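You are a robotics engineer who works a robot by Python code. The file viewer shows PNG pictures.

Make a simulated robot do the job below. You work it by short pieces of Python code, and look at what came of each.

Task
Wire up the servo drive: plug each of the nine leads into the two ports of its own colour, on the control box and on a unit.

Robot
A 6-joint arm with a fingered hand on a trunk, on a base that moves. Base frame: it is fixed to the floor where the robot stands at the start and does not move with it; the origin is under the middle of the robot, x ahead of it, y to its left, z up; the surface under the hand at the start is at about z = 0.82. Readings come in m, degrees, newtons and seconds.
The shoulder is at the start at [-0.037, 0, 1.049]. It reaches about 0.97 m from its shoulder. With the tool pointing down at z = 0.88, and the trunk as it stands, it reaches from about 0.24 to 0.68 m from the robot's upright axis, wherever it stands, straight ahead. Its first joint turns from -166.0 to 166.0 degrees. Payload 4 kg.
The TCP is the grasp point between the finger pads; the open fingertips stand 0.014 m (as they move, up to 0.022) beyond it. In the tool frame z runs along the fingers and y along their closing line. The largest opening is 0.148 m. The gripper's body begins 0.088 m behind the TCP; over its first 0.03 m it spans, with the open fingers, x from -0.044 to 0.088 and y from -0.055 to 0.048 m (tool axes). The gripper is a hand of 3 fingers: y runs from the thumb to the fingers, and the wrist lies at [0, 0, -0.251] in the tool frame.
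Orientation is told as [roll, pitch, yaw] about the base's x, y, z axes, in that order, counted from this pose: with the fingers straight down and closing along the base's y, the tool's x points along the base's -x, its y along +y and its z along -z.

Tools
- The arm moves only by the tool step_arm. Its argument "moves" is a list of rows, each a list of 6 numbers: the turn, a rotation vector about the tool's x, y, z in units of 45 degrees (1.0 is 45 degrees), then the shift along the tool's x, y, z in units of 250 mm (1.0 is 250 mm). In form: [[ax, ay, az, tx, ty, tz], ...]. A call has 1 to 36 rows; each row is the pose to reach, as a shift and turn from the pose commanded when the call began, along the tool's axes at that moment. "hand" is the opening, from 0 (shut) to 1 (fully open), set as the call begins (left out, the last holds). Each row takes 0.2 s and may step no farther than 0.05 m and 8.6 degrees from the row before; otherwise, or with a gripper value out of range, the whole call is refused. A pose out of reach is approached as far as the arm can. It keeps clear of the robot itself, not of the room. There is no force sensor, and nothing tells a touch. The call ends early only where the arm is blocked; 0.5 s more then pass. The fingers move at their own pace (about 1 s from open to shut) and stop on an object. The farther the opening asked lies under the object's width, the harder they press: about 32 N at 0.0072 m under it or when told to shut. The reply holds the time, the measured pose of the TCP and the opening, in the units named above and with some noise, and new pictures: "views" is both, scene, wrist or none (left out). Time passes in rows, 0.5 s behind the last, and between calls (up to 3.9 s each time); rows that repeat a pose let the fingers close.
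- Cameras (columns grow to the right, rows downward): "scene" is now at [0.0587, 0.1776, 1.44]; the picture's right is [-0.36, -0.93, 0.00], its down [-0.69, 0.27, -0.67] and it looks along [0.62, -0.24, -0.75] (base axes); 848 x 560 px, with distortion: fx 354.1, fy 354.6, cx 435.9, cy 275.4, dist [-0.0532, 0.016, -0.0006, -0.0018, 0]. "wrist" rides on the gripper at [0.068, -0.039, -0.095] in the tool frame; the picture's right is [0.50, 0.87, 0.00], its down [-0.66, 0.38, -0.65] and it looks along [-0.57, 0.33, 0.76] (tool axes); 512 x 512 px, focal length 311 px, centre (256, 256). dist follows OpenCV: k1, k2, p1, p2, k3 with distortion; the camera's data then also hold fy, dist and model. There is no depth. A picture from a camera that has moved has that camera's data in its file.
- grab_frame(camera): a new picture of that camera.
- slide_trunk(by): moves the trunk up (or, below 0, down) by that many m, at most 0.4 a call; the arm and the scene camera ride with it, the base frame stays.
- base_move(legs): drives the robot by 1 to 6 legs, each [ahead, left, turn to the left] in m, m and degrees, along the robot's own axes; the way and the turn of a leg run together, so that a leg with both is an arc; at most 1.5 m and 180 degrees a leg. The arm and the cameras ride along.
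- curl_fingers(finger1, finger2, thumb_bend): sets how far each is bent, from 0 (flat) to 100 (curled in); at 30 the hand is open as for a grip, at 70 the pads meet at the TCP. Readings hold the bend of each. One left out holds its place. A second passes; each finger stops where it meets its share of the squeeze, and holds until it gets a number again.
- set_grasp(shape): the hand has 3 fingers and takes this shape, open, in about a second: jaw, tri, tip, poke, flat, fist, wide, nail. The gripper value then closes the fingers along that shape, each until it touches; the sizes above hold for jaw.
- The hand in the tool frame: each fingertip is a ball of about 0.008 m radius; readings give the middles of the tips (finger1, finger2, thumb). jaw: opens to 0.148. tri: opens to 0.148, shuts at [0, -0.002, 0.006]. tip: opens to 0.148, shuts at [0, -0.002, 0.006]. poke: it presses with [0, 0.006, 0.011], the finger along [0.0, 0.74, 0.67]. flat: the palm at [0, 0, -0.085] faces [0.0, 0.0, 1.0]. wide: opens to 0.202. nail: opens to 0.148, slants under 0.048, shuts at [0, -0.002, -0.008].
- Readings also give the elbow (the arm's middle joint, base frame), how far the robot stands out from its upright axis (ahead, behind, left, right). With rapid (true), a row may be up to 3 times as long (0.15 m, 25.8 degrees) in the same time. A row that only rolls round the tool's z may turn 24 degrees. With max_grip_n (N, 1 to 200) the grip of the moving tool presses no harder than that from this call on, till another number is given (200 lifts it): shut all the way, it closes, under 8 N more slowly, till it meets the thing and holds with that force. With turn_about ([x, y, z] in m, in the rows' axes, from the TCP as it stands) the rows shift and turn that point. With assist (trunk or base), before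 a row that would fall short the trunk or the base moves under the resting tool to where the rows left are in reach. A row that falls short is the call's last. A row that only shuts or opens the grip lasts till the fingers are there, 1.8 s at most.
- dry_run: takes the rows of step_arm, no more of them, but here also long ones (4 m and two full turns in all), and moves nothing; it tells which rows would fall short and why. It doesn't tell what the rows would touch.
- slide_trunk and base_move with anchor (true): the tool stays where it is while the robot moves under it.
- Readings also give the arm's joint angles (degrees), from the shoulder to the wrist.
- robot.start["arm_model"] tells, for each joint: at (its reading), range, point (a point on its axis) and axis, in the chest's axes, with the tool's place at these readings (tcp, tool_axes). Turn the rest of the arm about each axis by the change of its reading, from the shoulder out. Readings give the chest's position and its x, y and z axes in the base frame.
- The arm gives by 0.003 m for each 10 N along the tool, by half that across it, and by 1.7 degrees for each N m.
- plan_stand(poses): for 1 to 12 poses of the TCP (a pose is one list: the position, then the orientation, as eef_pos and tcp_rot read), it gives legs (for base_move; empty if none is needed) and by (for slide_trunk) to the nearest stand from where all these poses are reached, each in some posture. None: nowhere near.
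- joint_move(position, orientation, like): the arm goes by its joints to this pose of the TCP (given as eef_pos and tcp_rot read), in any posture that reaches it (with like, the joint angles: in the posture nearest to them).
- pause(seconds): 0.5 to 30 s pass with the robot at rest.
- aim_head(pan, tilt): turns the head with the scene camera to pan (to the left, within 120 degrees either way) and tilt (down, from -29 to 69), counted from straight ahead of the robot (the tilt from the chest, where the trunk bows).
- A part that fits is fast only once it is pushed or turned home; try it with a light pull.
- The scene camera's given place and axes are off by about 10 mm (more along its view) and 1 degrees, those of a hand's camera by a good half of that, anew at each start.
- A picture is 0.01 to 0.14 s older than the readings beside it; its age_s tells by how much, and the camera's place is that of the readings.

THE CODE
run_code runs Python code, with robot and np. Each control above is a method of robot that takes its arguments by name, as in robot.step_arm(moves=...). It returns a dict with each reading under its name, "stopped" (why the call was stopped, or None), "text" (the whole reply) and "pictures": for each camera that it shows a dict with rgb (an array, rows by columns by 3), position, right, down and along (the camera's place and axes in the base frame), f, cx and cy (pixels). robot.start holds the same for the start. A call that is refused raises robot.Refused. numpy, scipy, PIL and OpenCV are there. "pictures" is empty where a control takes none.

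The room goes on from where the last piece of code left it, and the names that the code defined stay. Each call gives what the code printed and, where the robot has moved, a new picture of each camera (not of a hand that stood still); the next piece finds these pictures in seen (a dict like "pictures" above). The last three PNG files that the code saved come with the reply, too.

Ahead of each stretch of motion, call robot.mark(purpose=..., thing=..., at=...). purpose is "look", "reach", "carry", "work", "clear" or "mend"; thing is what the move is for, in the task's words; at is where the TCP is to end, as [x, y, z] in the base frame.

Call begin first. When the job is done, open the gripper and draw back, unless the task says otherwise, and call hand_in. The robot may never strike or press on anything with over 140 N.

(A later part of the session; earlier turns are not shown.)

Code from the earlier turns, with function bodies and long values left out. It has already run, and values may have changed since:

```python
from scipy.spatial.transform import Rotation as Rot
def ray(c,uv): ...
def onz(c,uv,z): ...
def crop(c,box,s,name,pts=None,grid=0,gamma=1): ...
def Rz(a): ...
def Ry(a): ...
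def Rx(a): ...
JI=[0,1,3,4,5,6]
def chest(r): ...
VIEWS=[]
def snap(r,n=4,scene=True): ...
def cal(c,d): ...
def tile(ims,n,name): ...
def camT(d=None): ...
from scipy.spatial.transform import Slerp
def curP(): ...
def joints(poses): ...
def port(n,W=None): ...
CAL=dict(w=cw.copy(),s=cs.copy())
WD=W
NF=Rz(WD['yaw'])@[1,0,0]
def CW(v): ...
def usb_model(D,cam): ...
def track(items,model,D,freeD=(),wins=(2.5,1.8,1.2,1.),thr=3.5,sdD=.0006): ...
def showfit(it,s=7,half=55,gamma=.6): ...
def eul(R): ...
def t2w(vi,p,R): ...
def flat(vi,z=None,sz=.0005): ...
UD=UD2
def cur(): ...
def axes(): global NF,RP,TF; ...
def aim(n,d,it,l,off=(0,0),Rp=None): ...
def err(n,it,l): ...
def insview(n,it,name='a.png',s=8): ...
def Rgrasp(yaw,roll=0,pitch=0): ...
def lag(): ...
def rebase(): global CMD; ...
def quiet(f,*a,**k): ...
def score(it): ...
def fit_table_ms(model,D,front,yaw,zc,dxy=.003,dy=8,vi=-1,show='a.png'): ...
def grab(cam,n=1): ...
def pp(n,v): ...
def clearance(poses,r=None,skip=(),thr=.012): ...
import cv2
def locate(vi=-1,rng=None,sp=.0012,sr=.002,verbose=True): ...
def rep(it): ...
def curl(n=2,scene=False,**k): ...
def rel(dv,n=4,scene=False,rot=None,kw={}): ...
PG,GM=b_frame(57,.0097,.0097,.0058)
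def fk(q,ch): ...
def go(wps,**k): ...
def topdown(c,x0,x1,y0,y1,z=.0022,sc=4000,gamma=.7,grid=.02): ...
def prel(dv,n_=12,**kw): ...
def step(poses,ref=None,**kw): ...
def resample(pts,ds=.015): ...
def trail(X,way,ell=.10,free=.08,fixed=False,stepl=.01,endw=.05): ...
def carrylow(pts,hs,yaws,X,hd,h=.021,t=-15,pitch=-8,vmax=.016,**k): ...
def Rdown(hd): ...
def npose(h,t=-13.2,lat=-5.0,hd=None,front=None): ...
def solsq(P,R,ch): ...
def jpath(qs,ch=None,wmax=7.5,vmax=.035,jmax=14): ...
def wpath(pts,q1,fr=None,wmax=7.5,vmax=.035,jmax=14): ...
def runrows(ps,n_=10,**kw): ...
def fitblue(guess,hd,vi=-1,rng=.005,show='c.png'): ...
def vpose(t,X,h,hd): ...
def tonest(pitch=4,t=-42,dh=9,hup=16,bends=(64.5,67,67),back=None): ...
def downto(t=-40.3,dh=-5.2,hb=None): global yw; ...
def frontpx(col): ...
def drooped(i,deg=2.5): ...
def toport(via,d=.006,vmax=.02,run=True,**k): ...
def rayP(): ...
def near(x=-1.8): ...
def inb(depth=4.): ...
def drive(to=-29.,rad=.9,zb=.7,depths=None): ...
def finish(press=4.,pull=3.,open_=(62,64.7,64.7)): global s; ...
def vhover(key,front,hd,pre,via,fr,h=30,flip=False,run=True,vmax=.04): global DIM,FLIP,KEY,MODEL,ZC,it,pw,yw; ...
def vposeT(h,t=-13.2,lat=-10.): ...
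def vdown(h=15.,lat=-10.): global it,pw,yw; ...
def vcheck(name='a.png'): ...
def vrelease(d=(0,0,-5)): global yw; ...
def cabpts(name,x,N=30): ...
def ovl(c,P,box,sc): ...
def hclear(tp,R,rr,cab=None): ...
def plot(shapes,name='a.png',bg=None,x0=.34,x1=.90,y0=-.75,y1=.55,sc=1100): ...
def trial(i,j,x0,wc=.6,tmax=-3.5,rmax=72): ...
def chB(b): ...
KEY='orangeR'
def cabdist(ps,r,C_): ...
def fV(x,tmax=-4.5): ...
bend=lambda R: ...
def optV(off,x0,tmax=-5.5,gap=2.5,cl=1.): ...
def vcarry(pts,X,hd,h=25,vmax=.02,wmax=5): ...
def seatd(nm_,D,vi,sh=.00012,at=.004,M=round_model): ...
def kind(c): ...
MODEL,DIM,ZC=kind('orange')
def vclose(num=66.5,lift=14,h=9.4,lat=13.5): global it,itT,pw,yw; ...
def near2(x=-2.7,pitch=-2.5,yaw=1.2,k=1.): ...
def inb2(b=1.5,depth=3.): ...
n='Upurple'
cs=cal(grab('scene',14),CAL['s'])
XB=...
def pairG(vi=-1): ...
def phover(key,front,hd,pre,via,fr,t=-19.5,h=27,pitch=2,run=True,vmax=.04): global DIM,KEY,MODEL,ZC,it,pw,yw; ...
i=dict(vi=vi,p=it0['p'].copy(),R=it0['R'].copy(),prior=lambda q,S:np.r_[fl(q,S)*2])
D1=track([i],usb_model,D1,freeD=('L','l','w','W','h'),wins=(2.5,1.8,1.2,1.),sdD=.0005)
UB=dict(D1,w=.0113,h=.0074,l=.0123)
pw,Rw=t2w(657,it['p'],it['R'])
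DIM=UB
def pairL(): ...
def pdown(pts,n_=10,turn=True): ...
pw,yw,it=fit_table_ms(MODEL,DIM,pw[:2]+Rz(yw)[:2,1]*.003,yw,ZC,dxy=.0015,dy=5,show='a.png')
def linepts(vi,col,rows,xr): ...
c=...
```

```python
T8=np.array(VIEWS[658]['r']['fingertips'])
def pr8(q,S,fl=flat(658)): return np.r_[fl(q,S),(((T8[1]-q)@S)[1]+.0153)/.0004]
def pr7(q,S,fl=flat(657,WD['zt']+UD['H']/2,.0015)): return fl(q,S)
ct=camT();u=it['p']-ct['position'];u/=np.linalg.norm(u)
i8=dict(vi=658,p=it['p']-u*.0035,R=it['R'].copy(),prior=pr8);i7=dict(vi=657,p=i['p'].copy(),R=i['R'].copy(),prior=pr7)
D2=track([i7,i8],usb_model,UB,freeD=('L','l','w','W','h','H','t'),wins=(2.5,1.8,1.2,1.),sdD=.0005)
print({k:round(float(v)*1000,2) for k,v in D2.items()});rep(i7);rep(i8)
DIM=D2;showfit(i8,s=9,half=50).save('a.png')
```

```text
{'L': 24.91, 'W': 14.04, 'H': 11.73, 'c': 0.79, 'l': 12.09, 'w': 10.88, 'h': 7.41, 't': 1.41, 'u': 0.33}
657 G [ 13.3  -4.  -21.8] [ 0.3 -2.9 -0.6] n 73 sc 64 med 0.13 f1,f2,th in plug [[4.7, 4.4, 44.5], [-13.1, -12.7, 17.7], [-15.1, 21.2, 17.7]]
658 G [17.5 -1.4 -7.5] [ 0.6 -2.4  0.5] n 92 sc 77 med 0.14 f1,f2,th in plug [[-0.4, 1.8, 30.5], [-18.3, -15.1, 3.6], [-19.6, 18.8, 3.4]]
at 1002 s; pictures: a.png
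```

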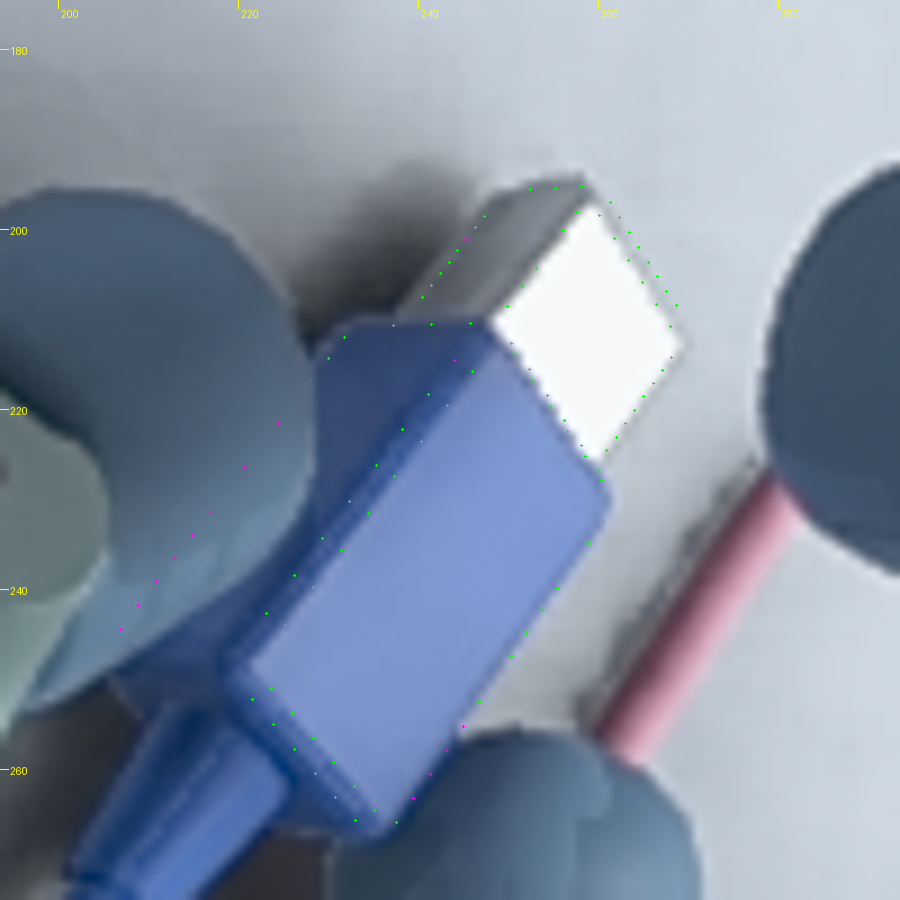

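```python
UB=D2;DIM=UB;it=i8
prel([(0,0,-1.3)],n_=1)
curl(finger1=62,finger2=66.7,thumb_bend=67.0,n=10)
def ufit(i0=None,name='a.png',smid=.0005,starts=((0,0,0),(4,0,0),(-4,0,0),(0,4,0),(0,-4,0),(0,0,4),(0,0,-4)),sp=.002,sr=.12):
    """flat plug between the pair"""
    global it
    i0=i0 or it;vi=len(VIEWS)-1;m=np.array(VIEWS[vi]['r']['fingertips'])[1:].mean(0);c=(m-i0['p'])@i0['R'];c[1]=0;B=[]
    for a,b,g in starts:
        R=i0['R']@Rz(a)@Ry(b)@Rx(g);p=m-R@c
        def pr(q,S): u=(m-q)@S-c;return np.r_[u/[sp,smid,sp],Rot.from_matrix(i0['R'].T@S).as_rotvec()/sr]
        i=dict(vi=vi,p=p,R=R,prior=pr);track([i],MODEL,DIM,wins=(3,2,1.3,1));i['sc']=score(i)-.5*np.sum(pr(i['p'],i['R'])**2);B.append(i)
    B.sort(key=lambda b:-b['sc']);rep(B[0]);rep(B[1]);it=B[0]
    if name: showfit(it,s=9,half=50).save(name)
ufit()
```

```text
moved [-2.3 -0.7 -2. ] asked [ 0.   0.  -1.3] h [36.3  9.4  9.5]
locate 660 {} [0. 0. 0.] [0. 0. 0.] None
bend [62.0, 66.0, 67.0] tips [[15.8, 0.1, 22.9], [-1.0, -14.9, -1.1], [-0.2, 11.5, -1.5]] lag [-1.6  1.   2.5]
660 G [18.5 -2.9 -6.3] [-2.2 -8.9 -2.9] n 43 sc 33 med 0.18 f1,f2,th in plug [[1.7, 1.7, 29.4], [-17.8, -13.3, 7.5], [-18.4, 13.1, 8.3]]
660 G [18.5 -2.9 -6.3] [-2.2 -8.9 -2.9] n 43 sc 33 med 0.17 f1,f2,th in plug [[1.7, 1.7, 29.4], [-17.8, -13.3, 7.5], [-18.4, 13.1, 8.3]]
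at 1004 s; pictures: scene, wrist, a.png
```

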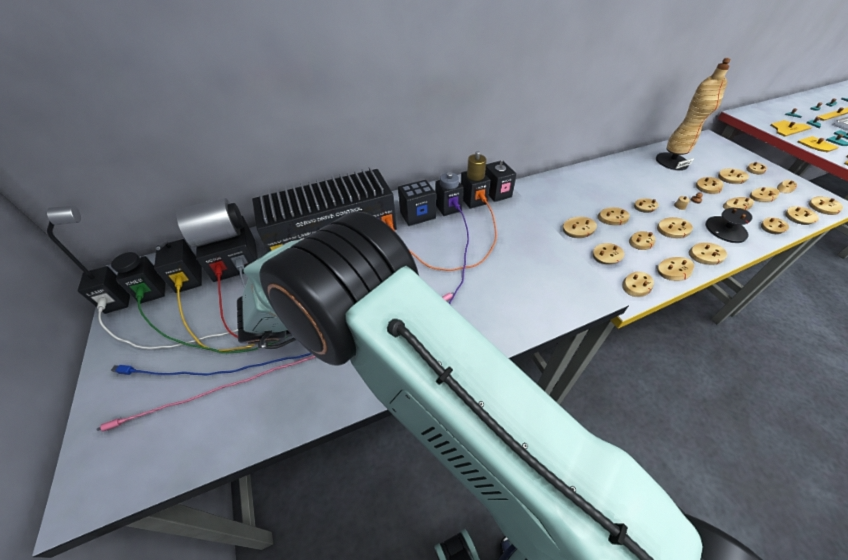

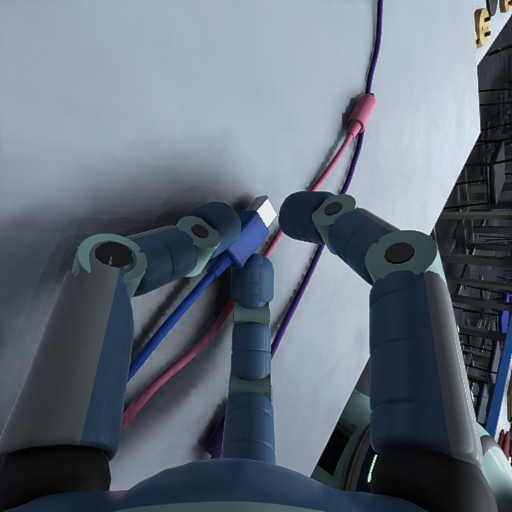

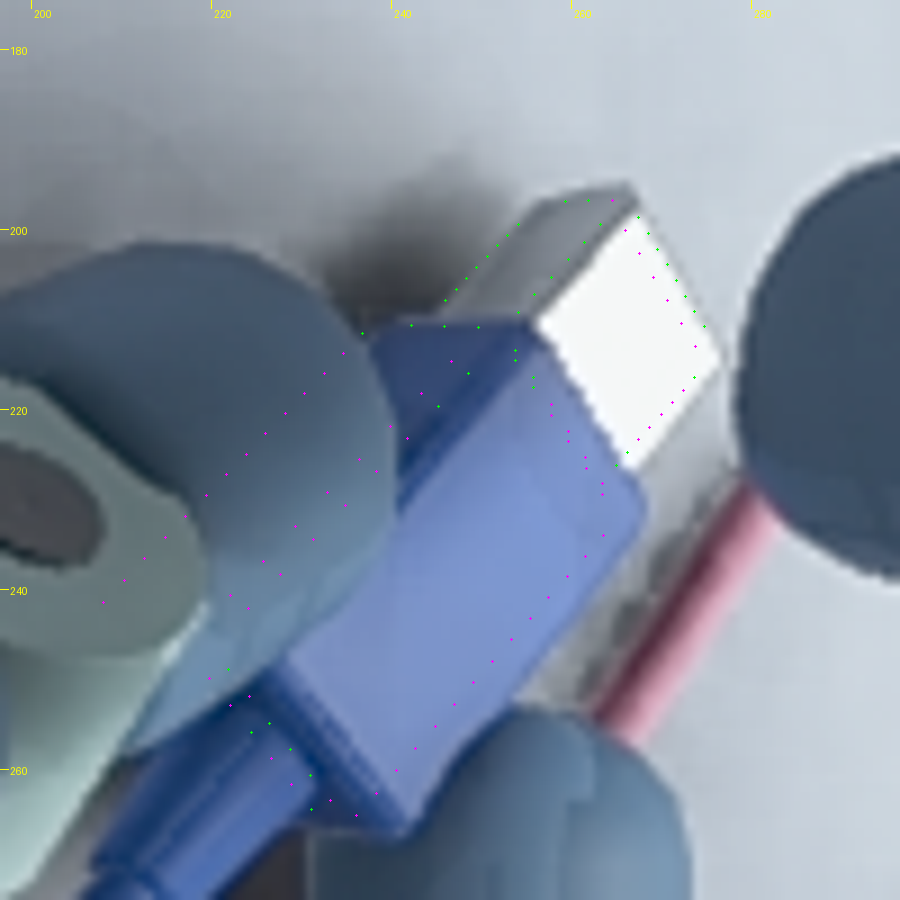

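```python
def ufit(i0=None,name='a.png',smid=.0006,dz=(0,),dx=(0,),starts=((0,0,0),(4,0,0),(-4,0,0),(0,4,0),(0,-4,0),(0,0,5),(0,0,-5)),sp=.002,sr=.12,port_=False):
    """flat plug between the pair"""
    global it
    i0=i0 or it;vi=len(VIEWS)-1;mm=lambda v:np.array(VIEWS[v]['r']['fingertips'])[1:].mean(0);m=mm(vi);c0=(mm(i0['vi'])-i0['p'])@i0['R'];c0[1]=0;B=[]
    for z in dz:
     for x in dx:
      for a,b,g in starts:
        c=c0+[x/1000,0,z/1000];R=i0['R']@Rz(a)@Ry(b)@Rx(g);p=m-R@c
        def pr(q,S,c=c): u=(m-q)@S-c;return np.r_[u/[sp,smid,sp],Rot.from_matrix(i0['R'].T@S).as_rotvec()/sr]
        i=dict(vi=vi,p=p,R=R,prior=pr);track([i],MODEL,DIM,wins=(3,2,1.3,1));i['sc']=score(i)-.5*np.sum(pr(i['p'],i['R'])**2);B.append(i)
    B.sort(key=lambda b:-b['sc']);rep(B[0]);rep(B[1]);it=B[0]
    if port_: e=err(n,it,DIM['l']);insview(n,it,name,s=7);return e
    if name: showfit(it,s=9,half=50).save(name)
ufit(i8,dz=(-1.5,0,1.5),dx=(0,1.5))
```

```text
660 G [17.6 -2.  -3.1] [ 1.5 -1.8 -1.9] n 75 sc 61 med 0.22 f1,f2,th in plug [[-1.0, 2.7, 26.0], [-18.0, -13.5, 2.9], [-18.1, 12.9, 1.8]]
660 G [17.6 -2.  -3.1] [ 1.5 -1.8 -1.9] n 75 sc 61 med 0.21 f1,f2,th in plug [[-1.0, 2.7, 26.0], [-18.0, -13.5, 2.9], [-18.1, 12.9, 1.8]]
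at 1004 s; pictures: a.png
```

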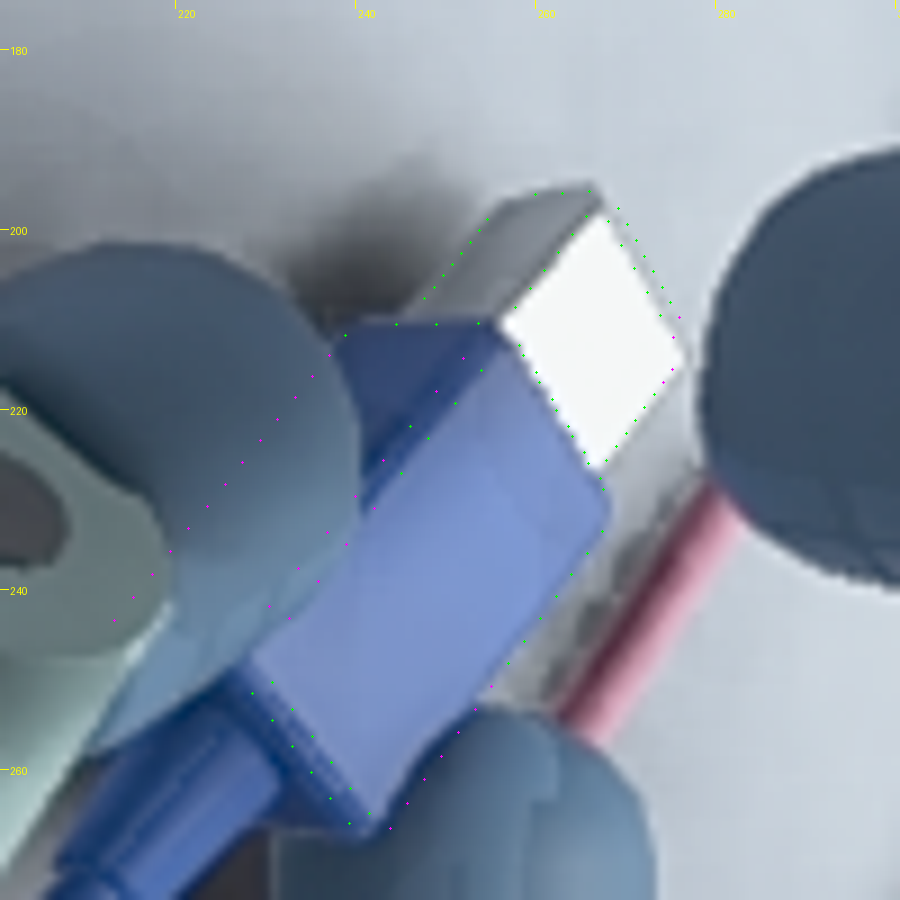

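```python
ways=[[(.572,-.2),(.585,-.33),(.61,-.44),(.655,-.445),(.70,-.38),(.745,-.305),(.815,-.279)],
[(.572,-.2),(.585,-.35),(.60,-.475),(.645,-.47),(.70,-.38),(.745,-.305),(.815,-.279)]]
S=[]
for w in ways:
    o=trail(XB,w,ell=.10,free=.07);print([round(a) for a,_ in o],[X[-1].round(3).tolist() for _,X in o]);S+=[o[2][1],o[4][1],o[-1][1]]
plot(S,'a.png',bg=cs,x0=.42,x1=.88,y0=-.55,y1=.4,sc=1400)
```

```text
[-88, -88, -85, -70, -10, 15, 2] [[0.597, 0.358], [0.584, 0.229], [0.582, 0.119], [0.582, 0.106], [0.582, 0.108], [0.582, 0.109], [0.582, 0.109]]
[-88, -88, -87, -69, 2, 22, 9] [[0.597, 0.358], [0.583, 0.209], [0.581, 0.084], [0.581, 0.081], [0.581, 0.083], [0.581, 0.084], [0.581, 0.084]]
at 1004 s; pictures: a.png
```

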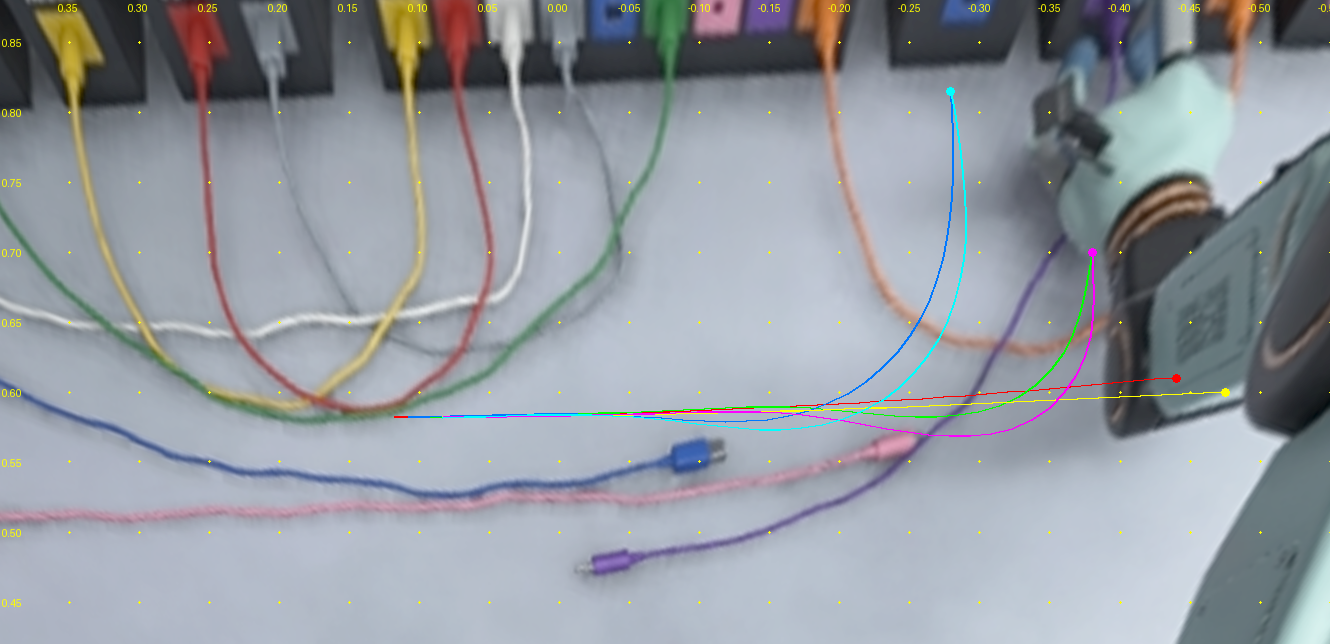

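```python
n='Ublue';ACTIVE=[n];itP=it
P,R=curP();a=eul(R@GM.T);print(a)
W=[(P+[0,0,.010],R),(np.array([.558,-.115,.862]),Rgrasp(-80,0,-3)),(np.array([.572,-.21,.888]),Rgrasp(-84,0,-3)),(np.array([.587,-.35,.893]),Rgrasp(-82,0,-3)),(np.array([.608,-.462,.895]),Rgrasp(-66,0,-3))]
ps=go(W,vmax=.03,wmax=6,run=False)
robot.mark(purpose='carry',thing='blue lead plug',at=[float(x) for x in pp(n,(-35,0,3))]);rebase()
go(W,vmax=.03,wmax=6,n=10,scene=False,usecmd=False);ufit(itP,name='b.png')
cs=cal(grab('scene',10),CAL['s']);topdown(cs,.44,.86,-.50,.30,z=.003,sc=1600).save('a.png')
```

```text
[ -0.2   2.8 -78.5]
clearance mm: {'table': (11.5, 'thtip', 0)}
16 rows; q min [-31.  39.  79.  87. -77.  17.] max [  8.  55.  99. 124. -42.  24.] err 0.0
clearance mm: {'table': (11.5, 'thtip', 0)}
16 rows; q min [-31.  39.  79.  87. -77.  17.] max [  8.  55.  99. 124. -42.  24.] err 0.0
locate 661 {} [0. 0. 0.] [0. 0. 0.] None
miss mm [-1.   0.7 -0. ] deg [ 0.   0.  -0.2] lag [-1.   0.7 -0. ] bend [62.0, 66.0, 67.0] tips [[15.8, 0.1, 22.9], [-1.0, -14.9, -1.1], [-0.2, 11.5, -1.5]]
661 G [17.4 -1.5 -2.5] [ 3.6 -2.9 -1.6] n 77 sc 66 med 0.18 f1,f2,th in plug [[-0.4, 3.2, 25.3], [-17.9, -13.7, 3.2], [-17.9, 12.6, 1.1]]
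661 G [17.4 -1.5 -2.5] [ 3.6 -2.9 -1.6] n 77 sc 66 med 0.18 f1,f2,th in plug [[-0.4, 3.2, 25.3], [-17.9, -13.7, 3.2], [-17.9, 12.6, 1.1]]
at 1007 s; pictures: scene, wrist, b.png, a.png
```

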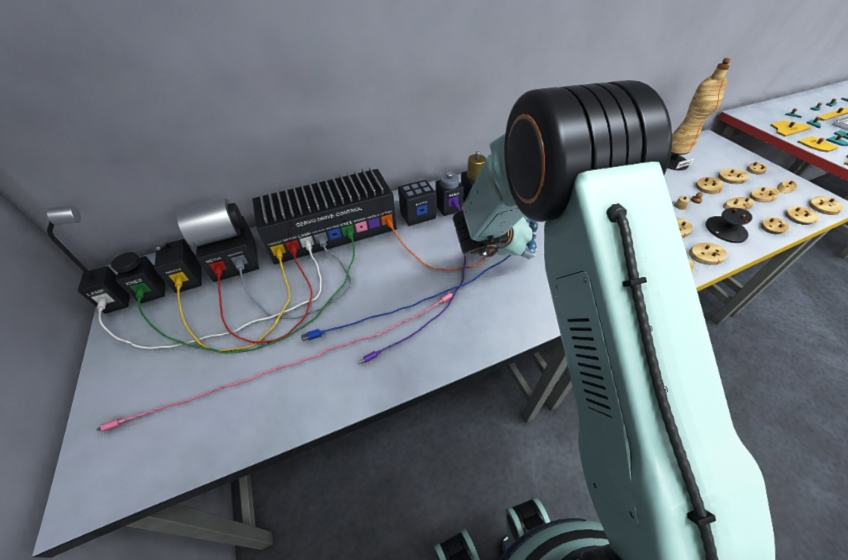

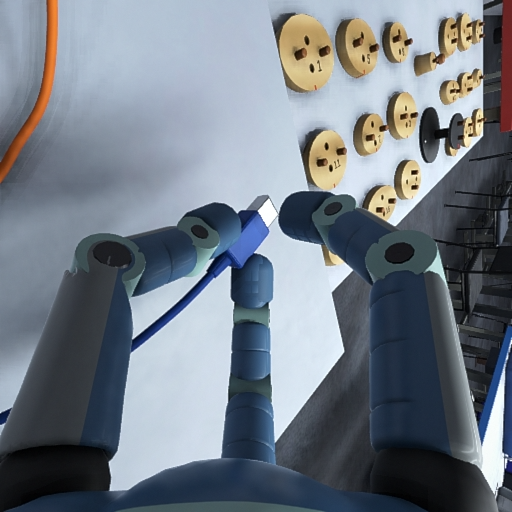

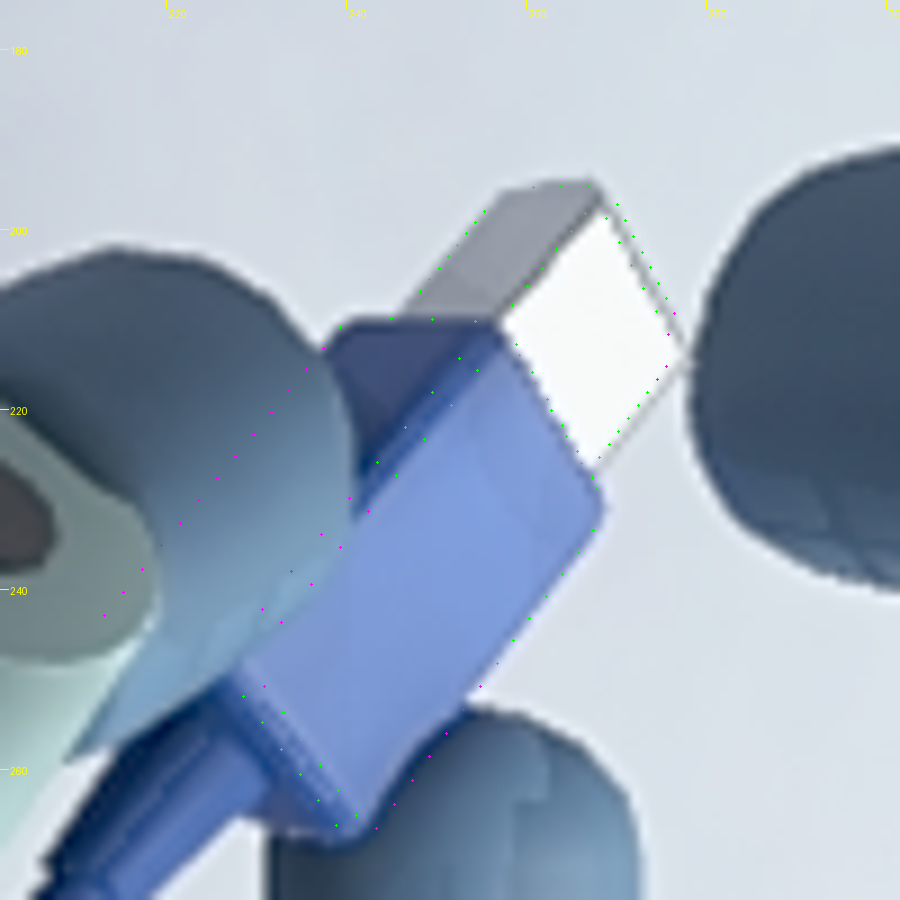

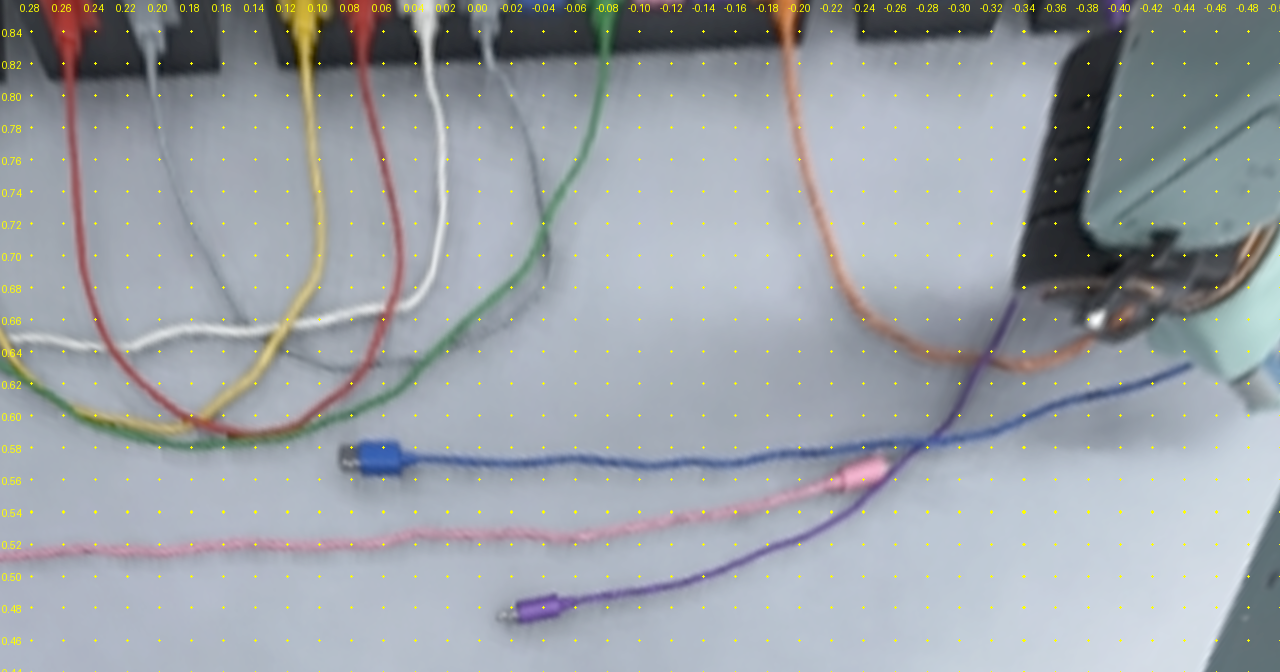

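```python
itM=dict(it,R=Slerp([0,1],Rot.from_matrix([it['R'],itP['R']]))(.5).as_matrix())
tgt=aim(n,.010,itM,DIM['l']);print(tgt[0],eul(RP.T@tgt[1]@GM.T))
W=[(np.array([.652,-.452,.902]),Rgrasp(-38,0,-3)),(np.array([.70,-.385,.902]),Rgrasp(-5,0,-3)),(np.array([.742,-.312,.889]),Rgrasp(8,-1,-3)),(tgt[0]+RP@[-.024,-.004,.008],tgt[1]),(tgt[0]+RP@[-.008,0,.001],tgt[1]),tgt]
ps=go(W,vmax=.025,wmax=6,run=False)
Q,e=joints(ps) if False else (None,None)
```

```text
[ 0.7969 -0.2786  0.8693] [-2.5  2.4  1.7]
clearance mm: {}
19 rows; q min [  8.  36.  82. -49. -41.  19.] max [ 19.  50. 105.  85. -17.  94.] err 0.0
at 1007 s; pictures: none, as the robot has not moved
```

```python
Q,e=joints(ps);print(np.abs(np.diff(Q,axis=0)).max(0).round(1))
assert np.abs(np.diff(Q,axis=0)).max()<26
rebase();go(W,vmax=.025,wmax=6,n=12,scene=False,usecmd=False);e=ufit(it,port_=True)
crop(CW(VIEWS[-1]),(215,150,325,260),9,None,gamma=.6,grid=10).save('b.png')
```

```text
[ 3.   2.5  4.  13.7  3.6  8.6]
clearance mm: {}
19 rows; q min [  8.  36.  82. -49. -41.  19.] max [ 19.  50. 105.  85. -17.  94.] err 0.0
locate 662 {'Ublue': 22, 'Corange': 1, 'Upurple': 18} [ 1.25 -0.62  0.78] [ 0.02  0.06 -0.02] 0.05
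miss mm [-0.4 -1.7  0.5] deg [ 0.4 -0.2  0.1] lag [-0.4 -1.7  0.5] bend [62.0, 66.0, 67.0] tips [[15.8, 0.1, 22.9], [-1.0, -14.9, -1.1], [-0.2, 11.5, -1.5]]
662 G [17.8 -1.5 -2.4] [ 2.8 -3.4 -0.9] n 74 sc 61 med 0.18 f1,f2,th in plug [[-0.6, 2.8, 25.3], [-18.5, -13.5, 3.1], [-18.2, 12.8, 1.3]]
662 G [17.8 -1.5 -2.4] [ 2.8 -3.4 -0.9] n 74 sc 61 med 0.18 f1,f2,th in plug [[-0.6, 2.8, 25.3], [-18.5, -13.5, 3.1], [-18.2, 12.8, 1.3]]
tip vs Ublue (in, left, up) mm [-9.95 -1.37  0.9 ] angles [ 0.6 -1.2  1.1]
at 1011 s; pictures: scene, wrist, a.png, b.png
```

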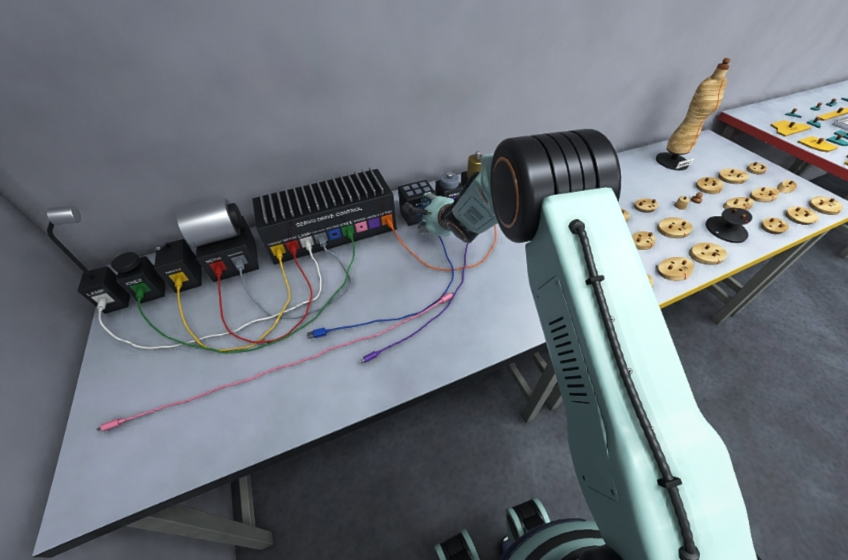

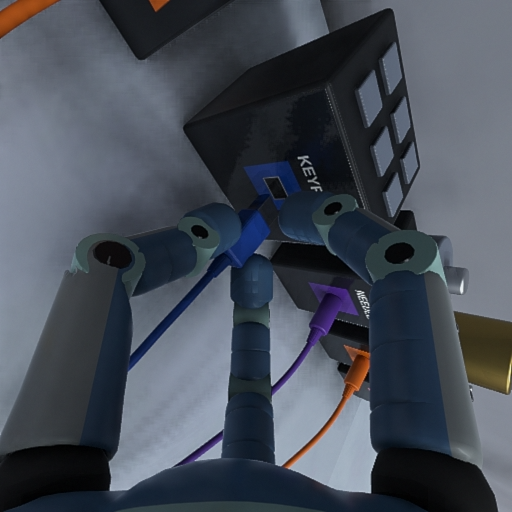

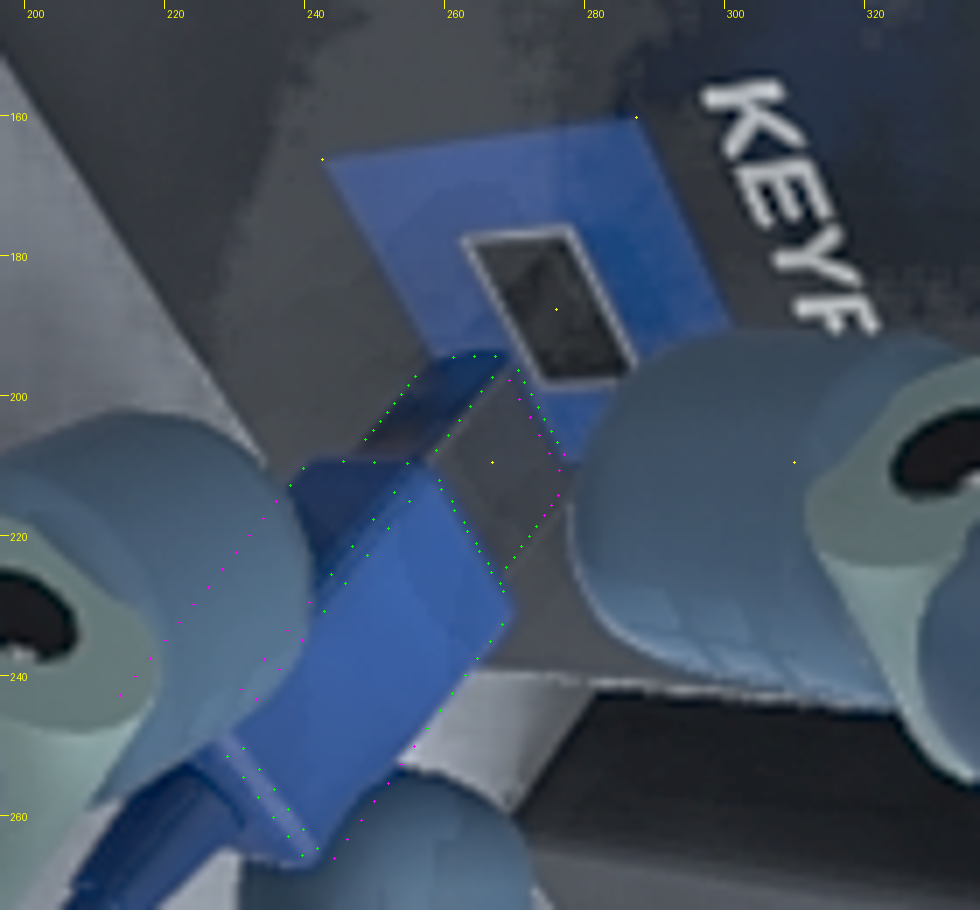

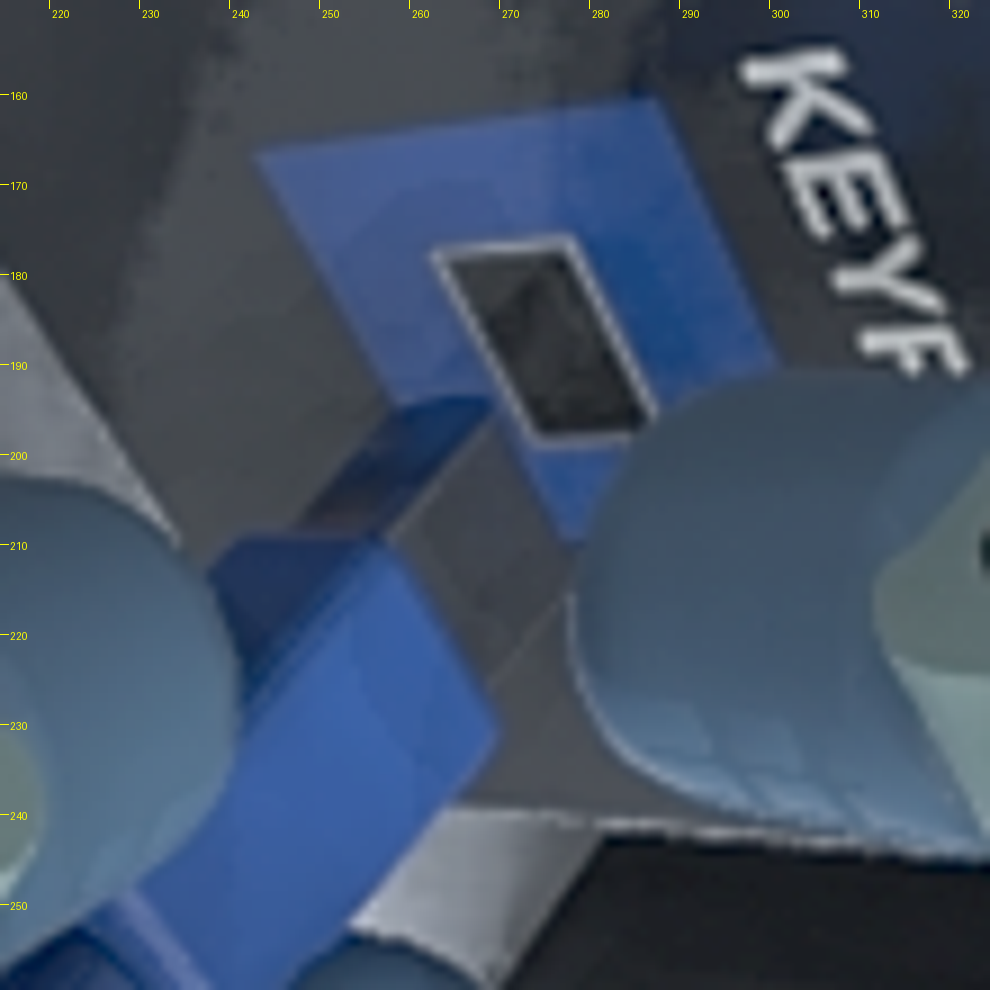

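```python
c=CW(VIEWS[-1]);o=c['position']
def onface(u,n_,vi=-1):
    c=CW(VIEWS[vi]);v=ray(c,u);o=c['position'];return RP.T@(o+v*((port(n_)-o)@NF)/(v@NF)-port(n_))*1000
for u in [(263.2,177.8),(276.8,176.5),(285.9,196.2),(273.7,197.3)]: print(onface(u,n).round(1))
def unear(x=-1.8,ang=(0,-.3,0),k=1.,off=(0,0)):
    robot.mark(purpose='work',thing=KEY[:-1]+' lead plug into its port',at=[float(v) for v in pp(n,(-18,0,3))])
    e=quiet(err,n,it,DIM['l']);p,Q=t2w(it['vi'],it['p'],it['R']);a=np.array(eul(RP.T@Q));tip=p+Q[:,0]*DIM['l'];P,R=curP();d=np.array([x,*off])-e
    rv=RP@(np.array(ang)-a)*k;ps=[]
    for f,g in ((.25,.6),(.7,1),(1,1)):
        T=Rot.from_rotvec(rv*g,degrees=True).as_matrix();ps.append((tip+T@(P-tip)+RP@(d*[f,g,g])/1000,T@R))
    rebase();r=step(ps);snap(r,14,False);locate(verbose=False);e=ufit(it,port_=True);return e
e=unear()
crop(CW(VIEWS[-1]),(225,160,305,240),12,None,gamma=.55,grid=10).save('b.png')
```

```text
[-0.   6.6 -4.9]
[0.  6.7 4.1]
[-0.  -5.6  3.6]
[ 0.  -6.1 -4.9]
663 G [17.4 -1.3 -2.4] [ 2.7 -3.8 -0.1] n 73 sc 59 med 0.21 f1,f2,th in plug [[0.0, 2.6, 25.3], [-18.3, -13.5, 3.2], [-17.6, 12.9, 1.5]]
663 G [17.5 -1.3 -2.4] [ 2.7 -3.8 -0.1] n 72 sc 58 med 0.2 f1,f2,th in plug [[0.0, 2.6, 25.3], [-18.3, -13.5, 3.2], [-17.6, 12.9, 1.5]]
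tip vs Ublue (in, left, up) mm [-2.05 -0.8  -0.98] angles [-0.3 -0.5  0.4]
at 1012 s; pictures: scene, wrist, a.png, b.png
```

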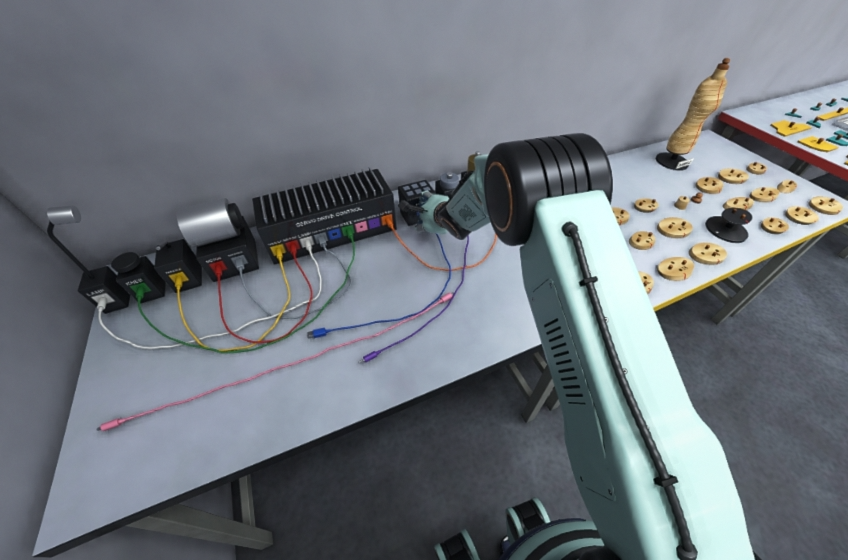

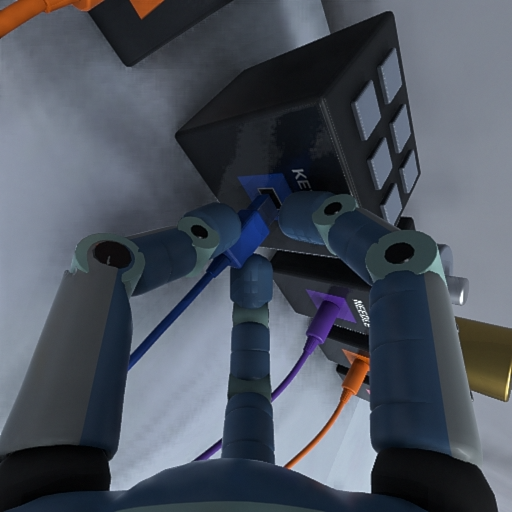

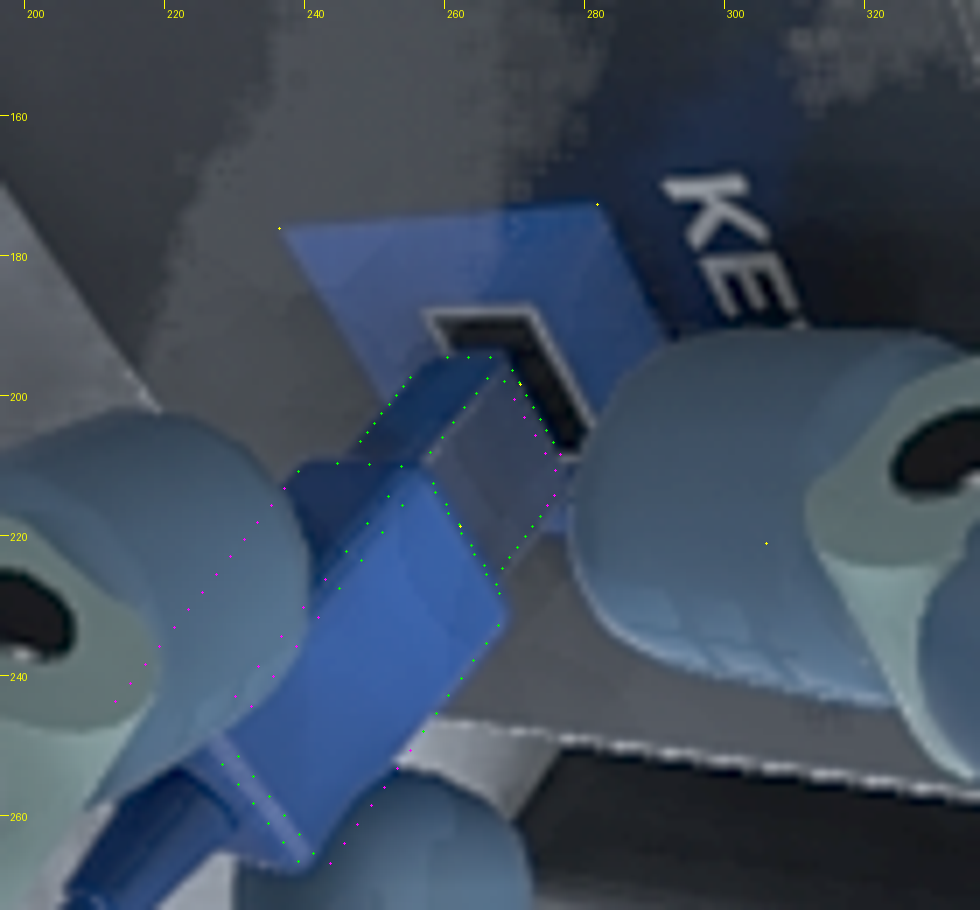

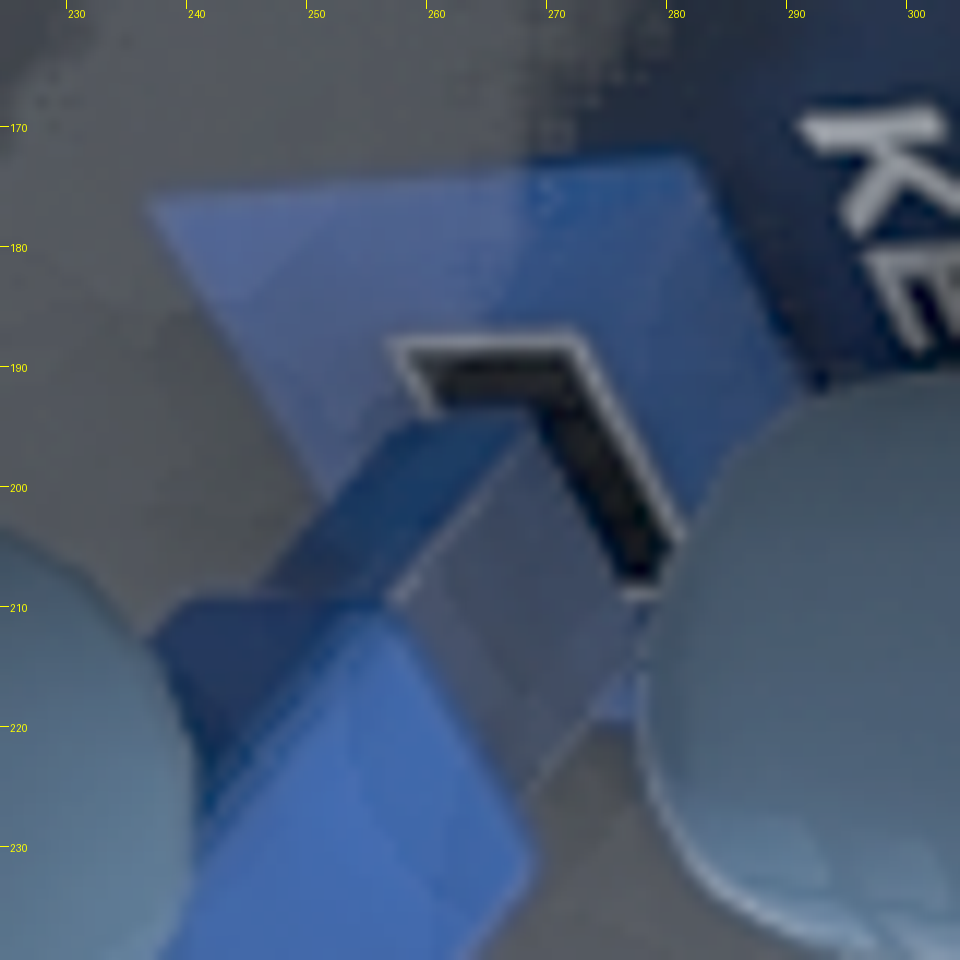

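```python
rel([(.4,.9,1.0),(1.6,.9,1.0),(3.6,.9,1.0),(5.6,.9,1.0)],n=14);e=ufit(it,port_=True)
crop(CW(VIEWS[-1]),(225,160,305,240),12,None,gamma=.55,grid=10).save('b.png')
```

```text
locate 664 {'Ublue': 12, 'Corange': 10, 'Upurple': 24} [ 1.03 -0.7   0.82] [ 0.02  0.07 -0.05] 0.06
moved [3.1  1.64 2.23] asked [5.6 0.9 1. ] lag [-2.3 -0.3  0.3] tips [[15.8, 0.1, 22.9], [-3.9, -13.0, -3.8], [-1.0, 13.0, -3.0]]
664 G [14.8 -1.6 -3.9] [ 5.1 -1.4 -6.1] n 78 sc 64 med 0.17 f1,f2,th in plug [[1.4, 4.1, 26.5], [-17.4, -13.2, 1.7], [-17.3, 12.9, 0.2]]
664 G [14.9 -0.7 -2.2] [ 4.1 -9.2 -1.3] n 67 sc 49 med 0.26 f1,f2,th in plug [[4.9, 2.5, 24.6], [-18.5, -12.6, 2.3], [-16.1, 13.4, 0.9]]
tip vs Ublue (in, left, up) mm [-1.7  -0.84 -0.58] angles [ 1.8  1.7 -5.8]
at 1014 s; pictures: scene, wrist, a.png, b.png
```

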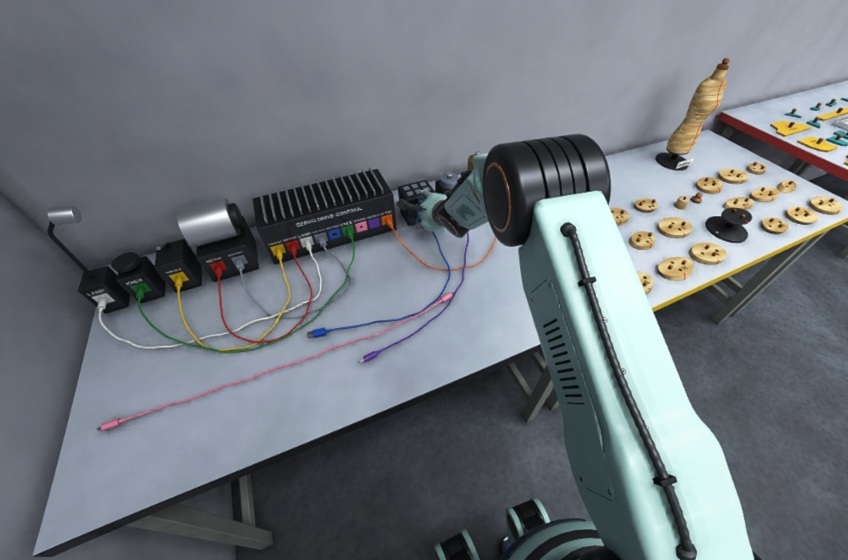

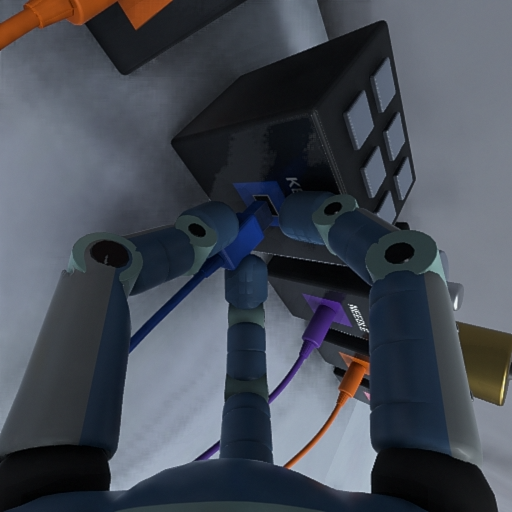

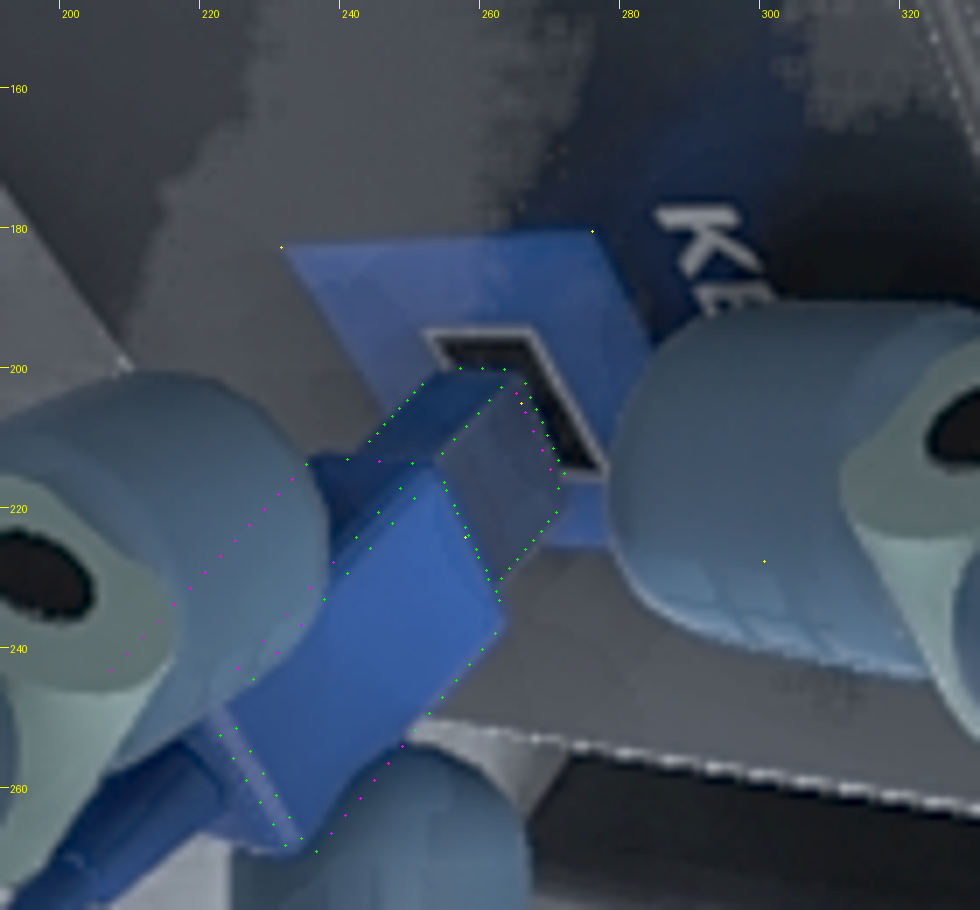

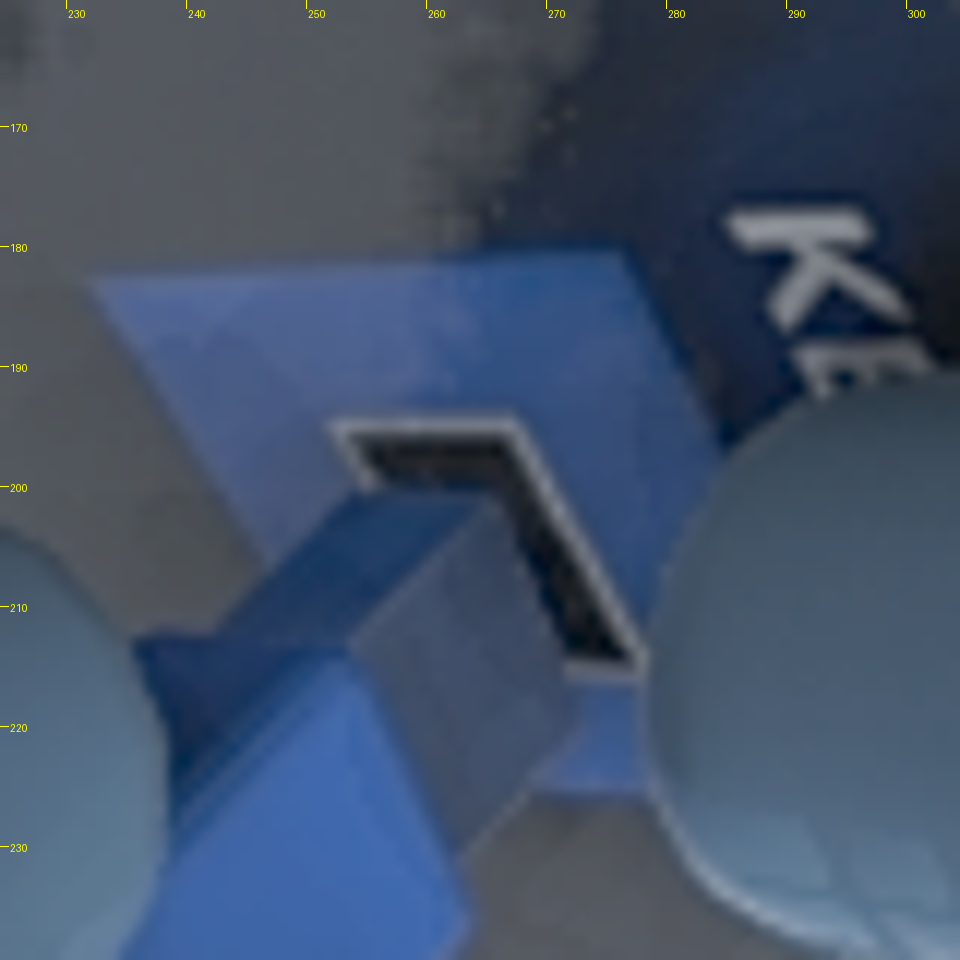

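```python
robot.mark(purpose='mend',thing='blue lead plug into its port',at=[float(v) for v in pp(n,(-32,0,3))])
rel([(-3,0,0),(-5.8,.3,.3),(-7.2,.9,.8)],n=14);e=ufit(it,port_=True,starts=((0,0,0),(5,0,0),(5,-3,0),(3,-2,-2),(0,-4,0)),dx=(0,))
crop(CW(VIEWS[-1]),(225,160,305,240),12,None,gamma=.55,grid=10).save('b.png')
```

```text
(still moving for 1 frames)
locate 665 {'Ublue': 19, 'Corange': 9, 'Upurple': 26} [ 1.16  0.34 -0.56] [ 0.05  0.02 -0.04] 0.05
moved [-3.71  0.54  0.71] asked [-7.2  0.9  0.8] lag [ 1.2 -0.6  0.2] tips [[15.8, 0.1, 22.9], [-3.9, -15.8, -7.4], [-1.0, 12.3, -2.7]]
665 G [15.  -3.8 -6. ] [ 5.6 -0.2 -6.9] n 39 sc 27 med 0.23 f1,f2,th in plug [[0.4, 6.7, 28.3], [-17.4, -14.3, 0.0], [-17.9, 14.3, 2.0]]
665 G [13.6 -2.9 -4.9] [ 5.5 -4.7 -4. ] n 39 sc 27 med 0.2 f1,f2,th in plug [[4.2, 5.8, 27.1], [-16.7, -14.1, 0.2], [-15.4, 14.4, 2.1]]
tip vs Ublue (in, left, up) mm [-5.31 -2.76 -1.9 ] angles [ 2.4  2.5 -6.6]
at 1015 s; pictures: scene, wrist, a.png, b.png
```

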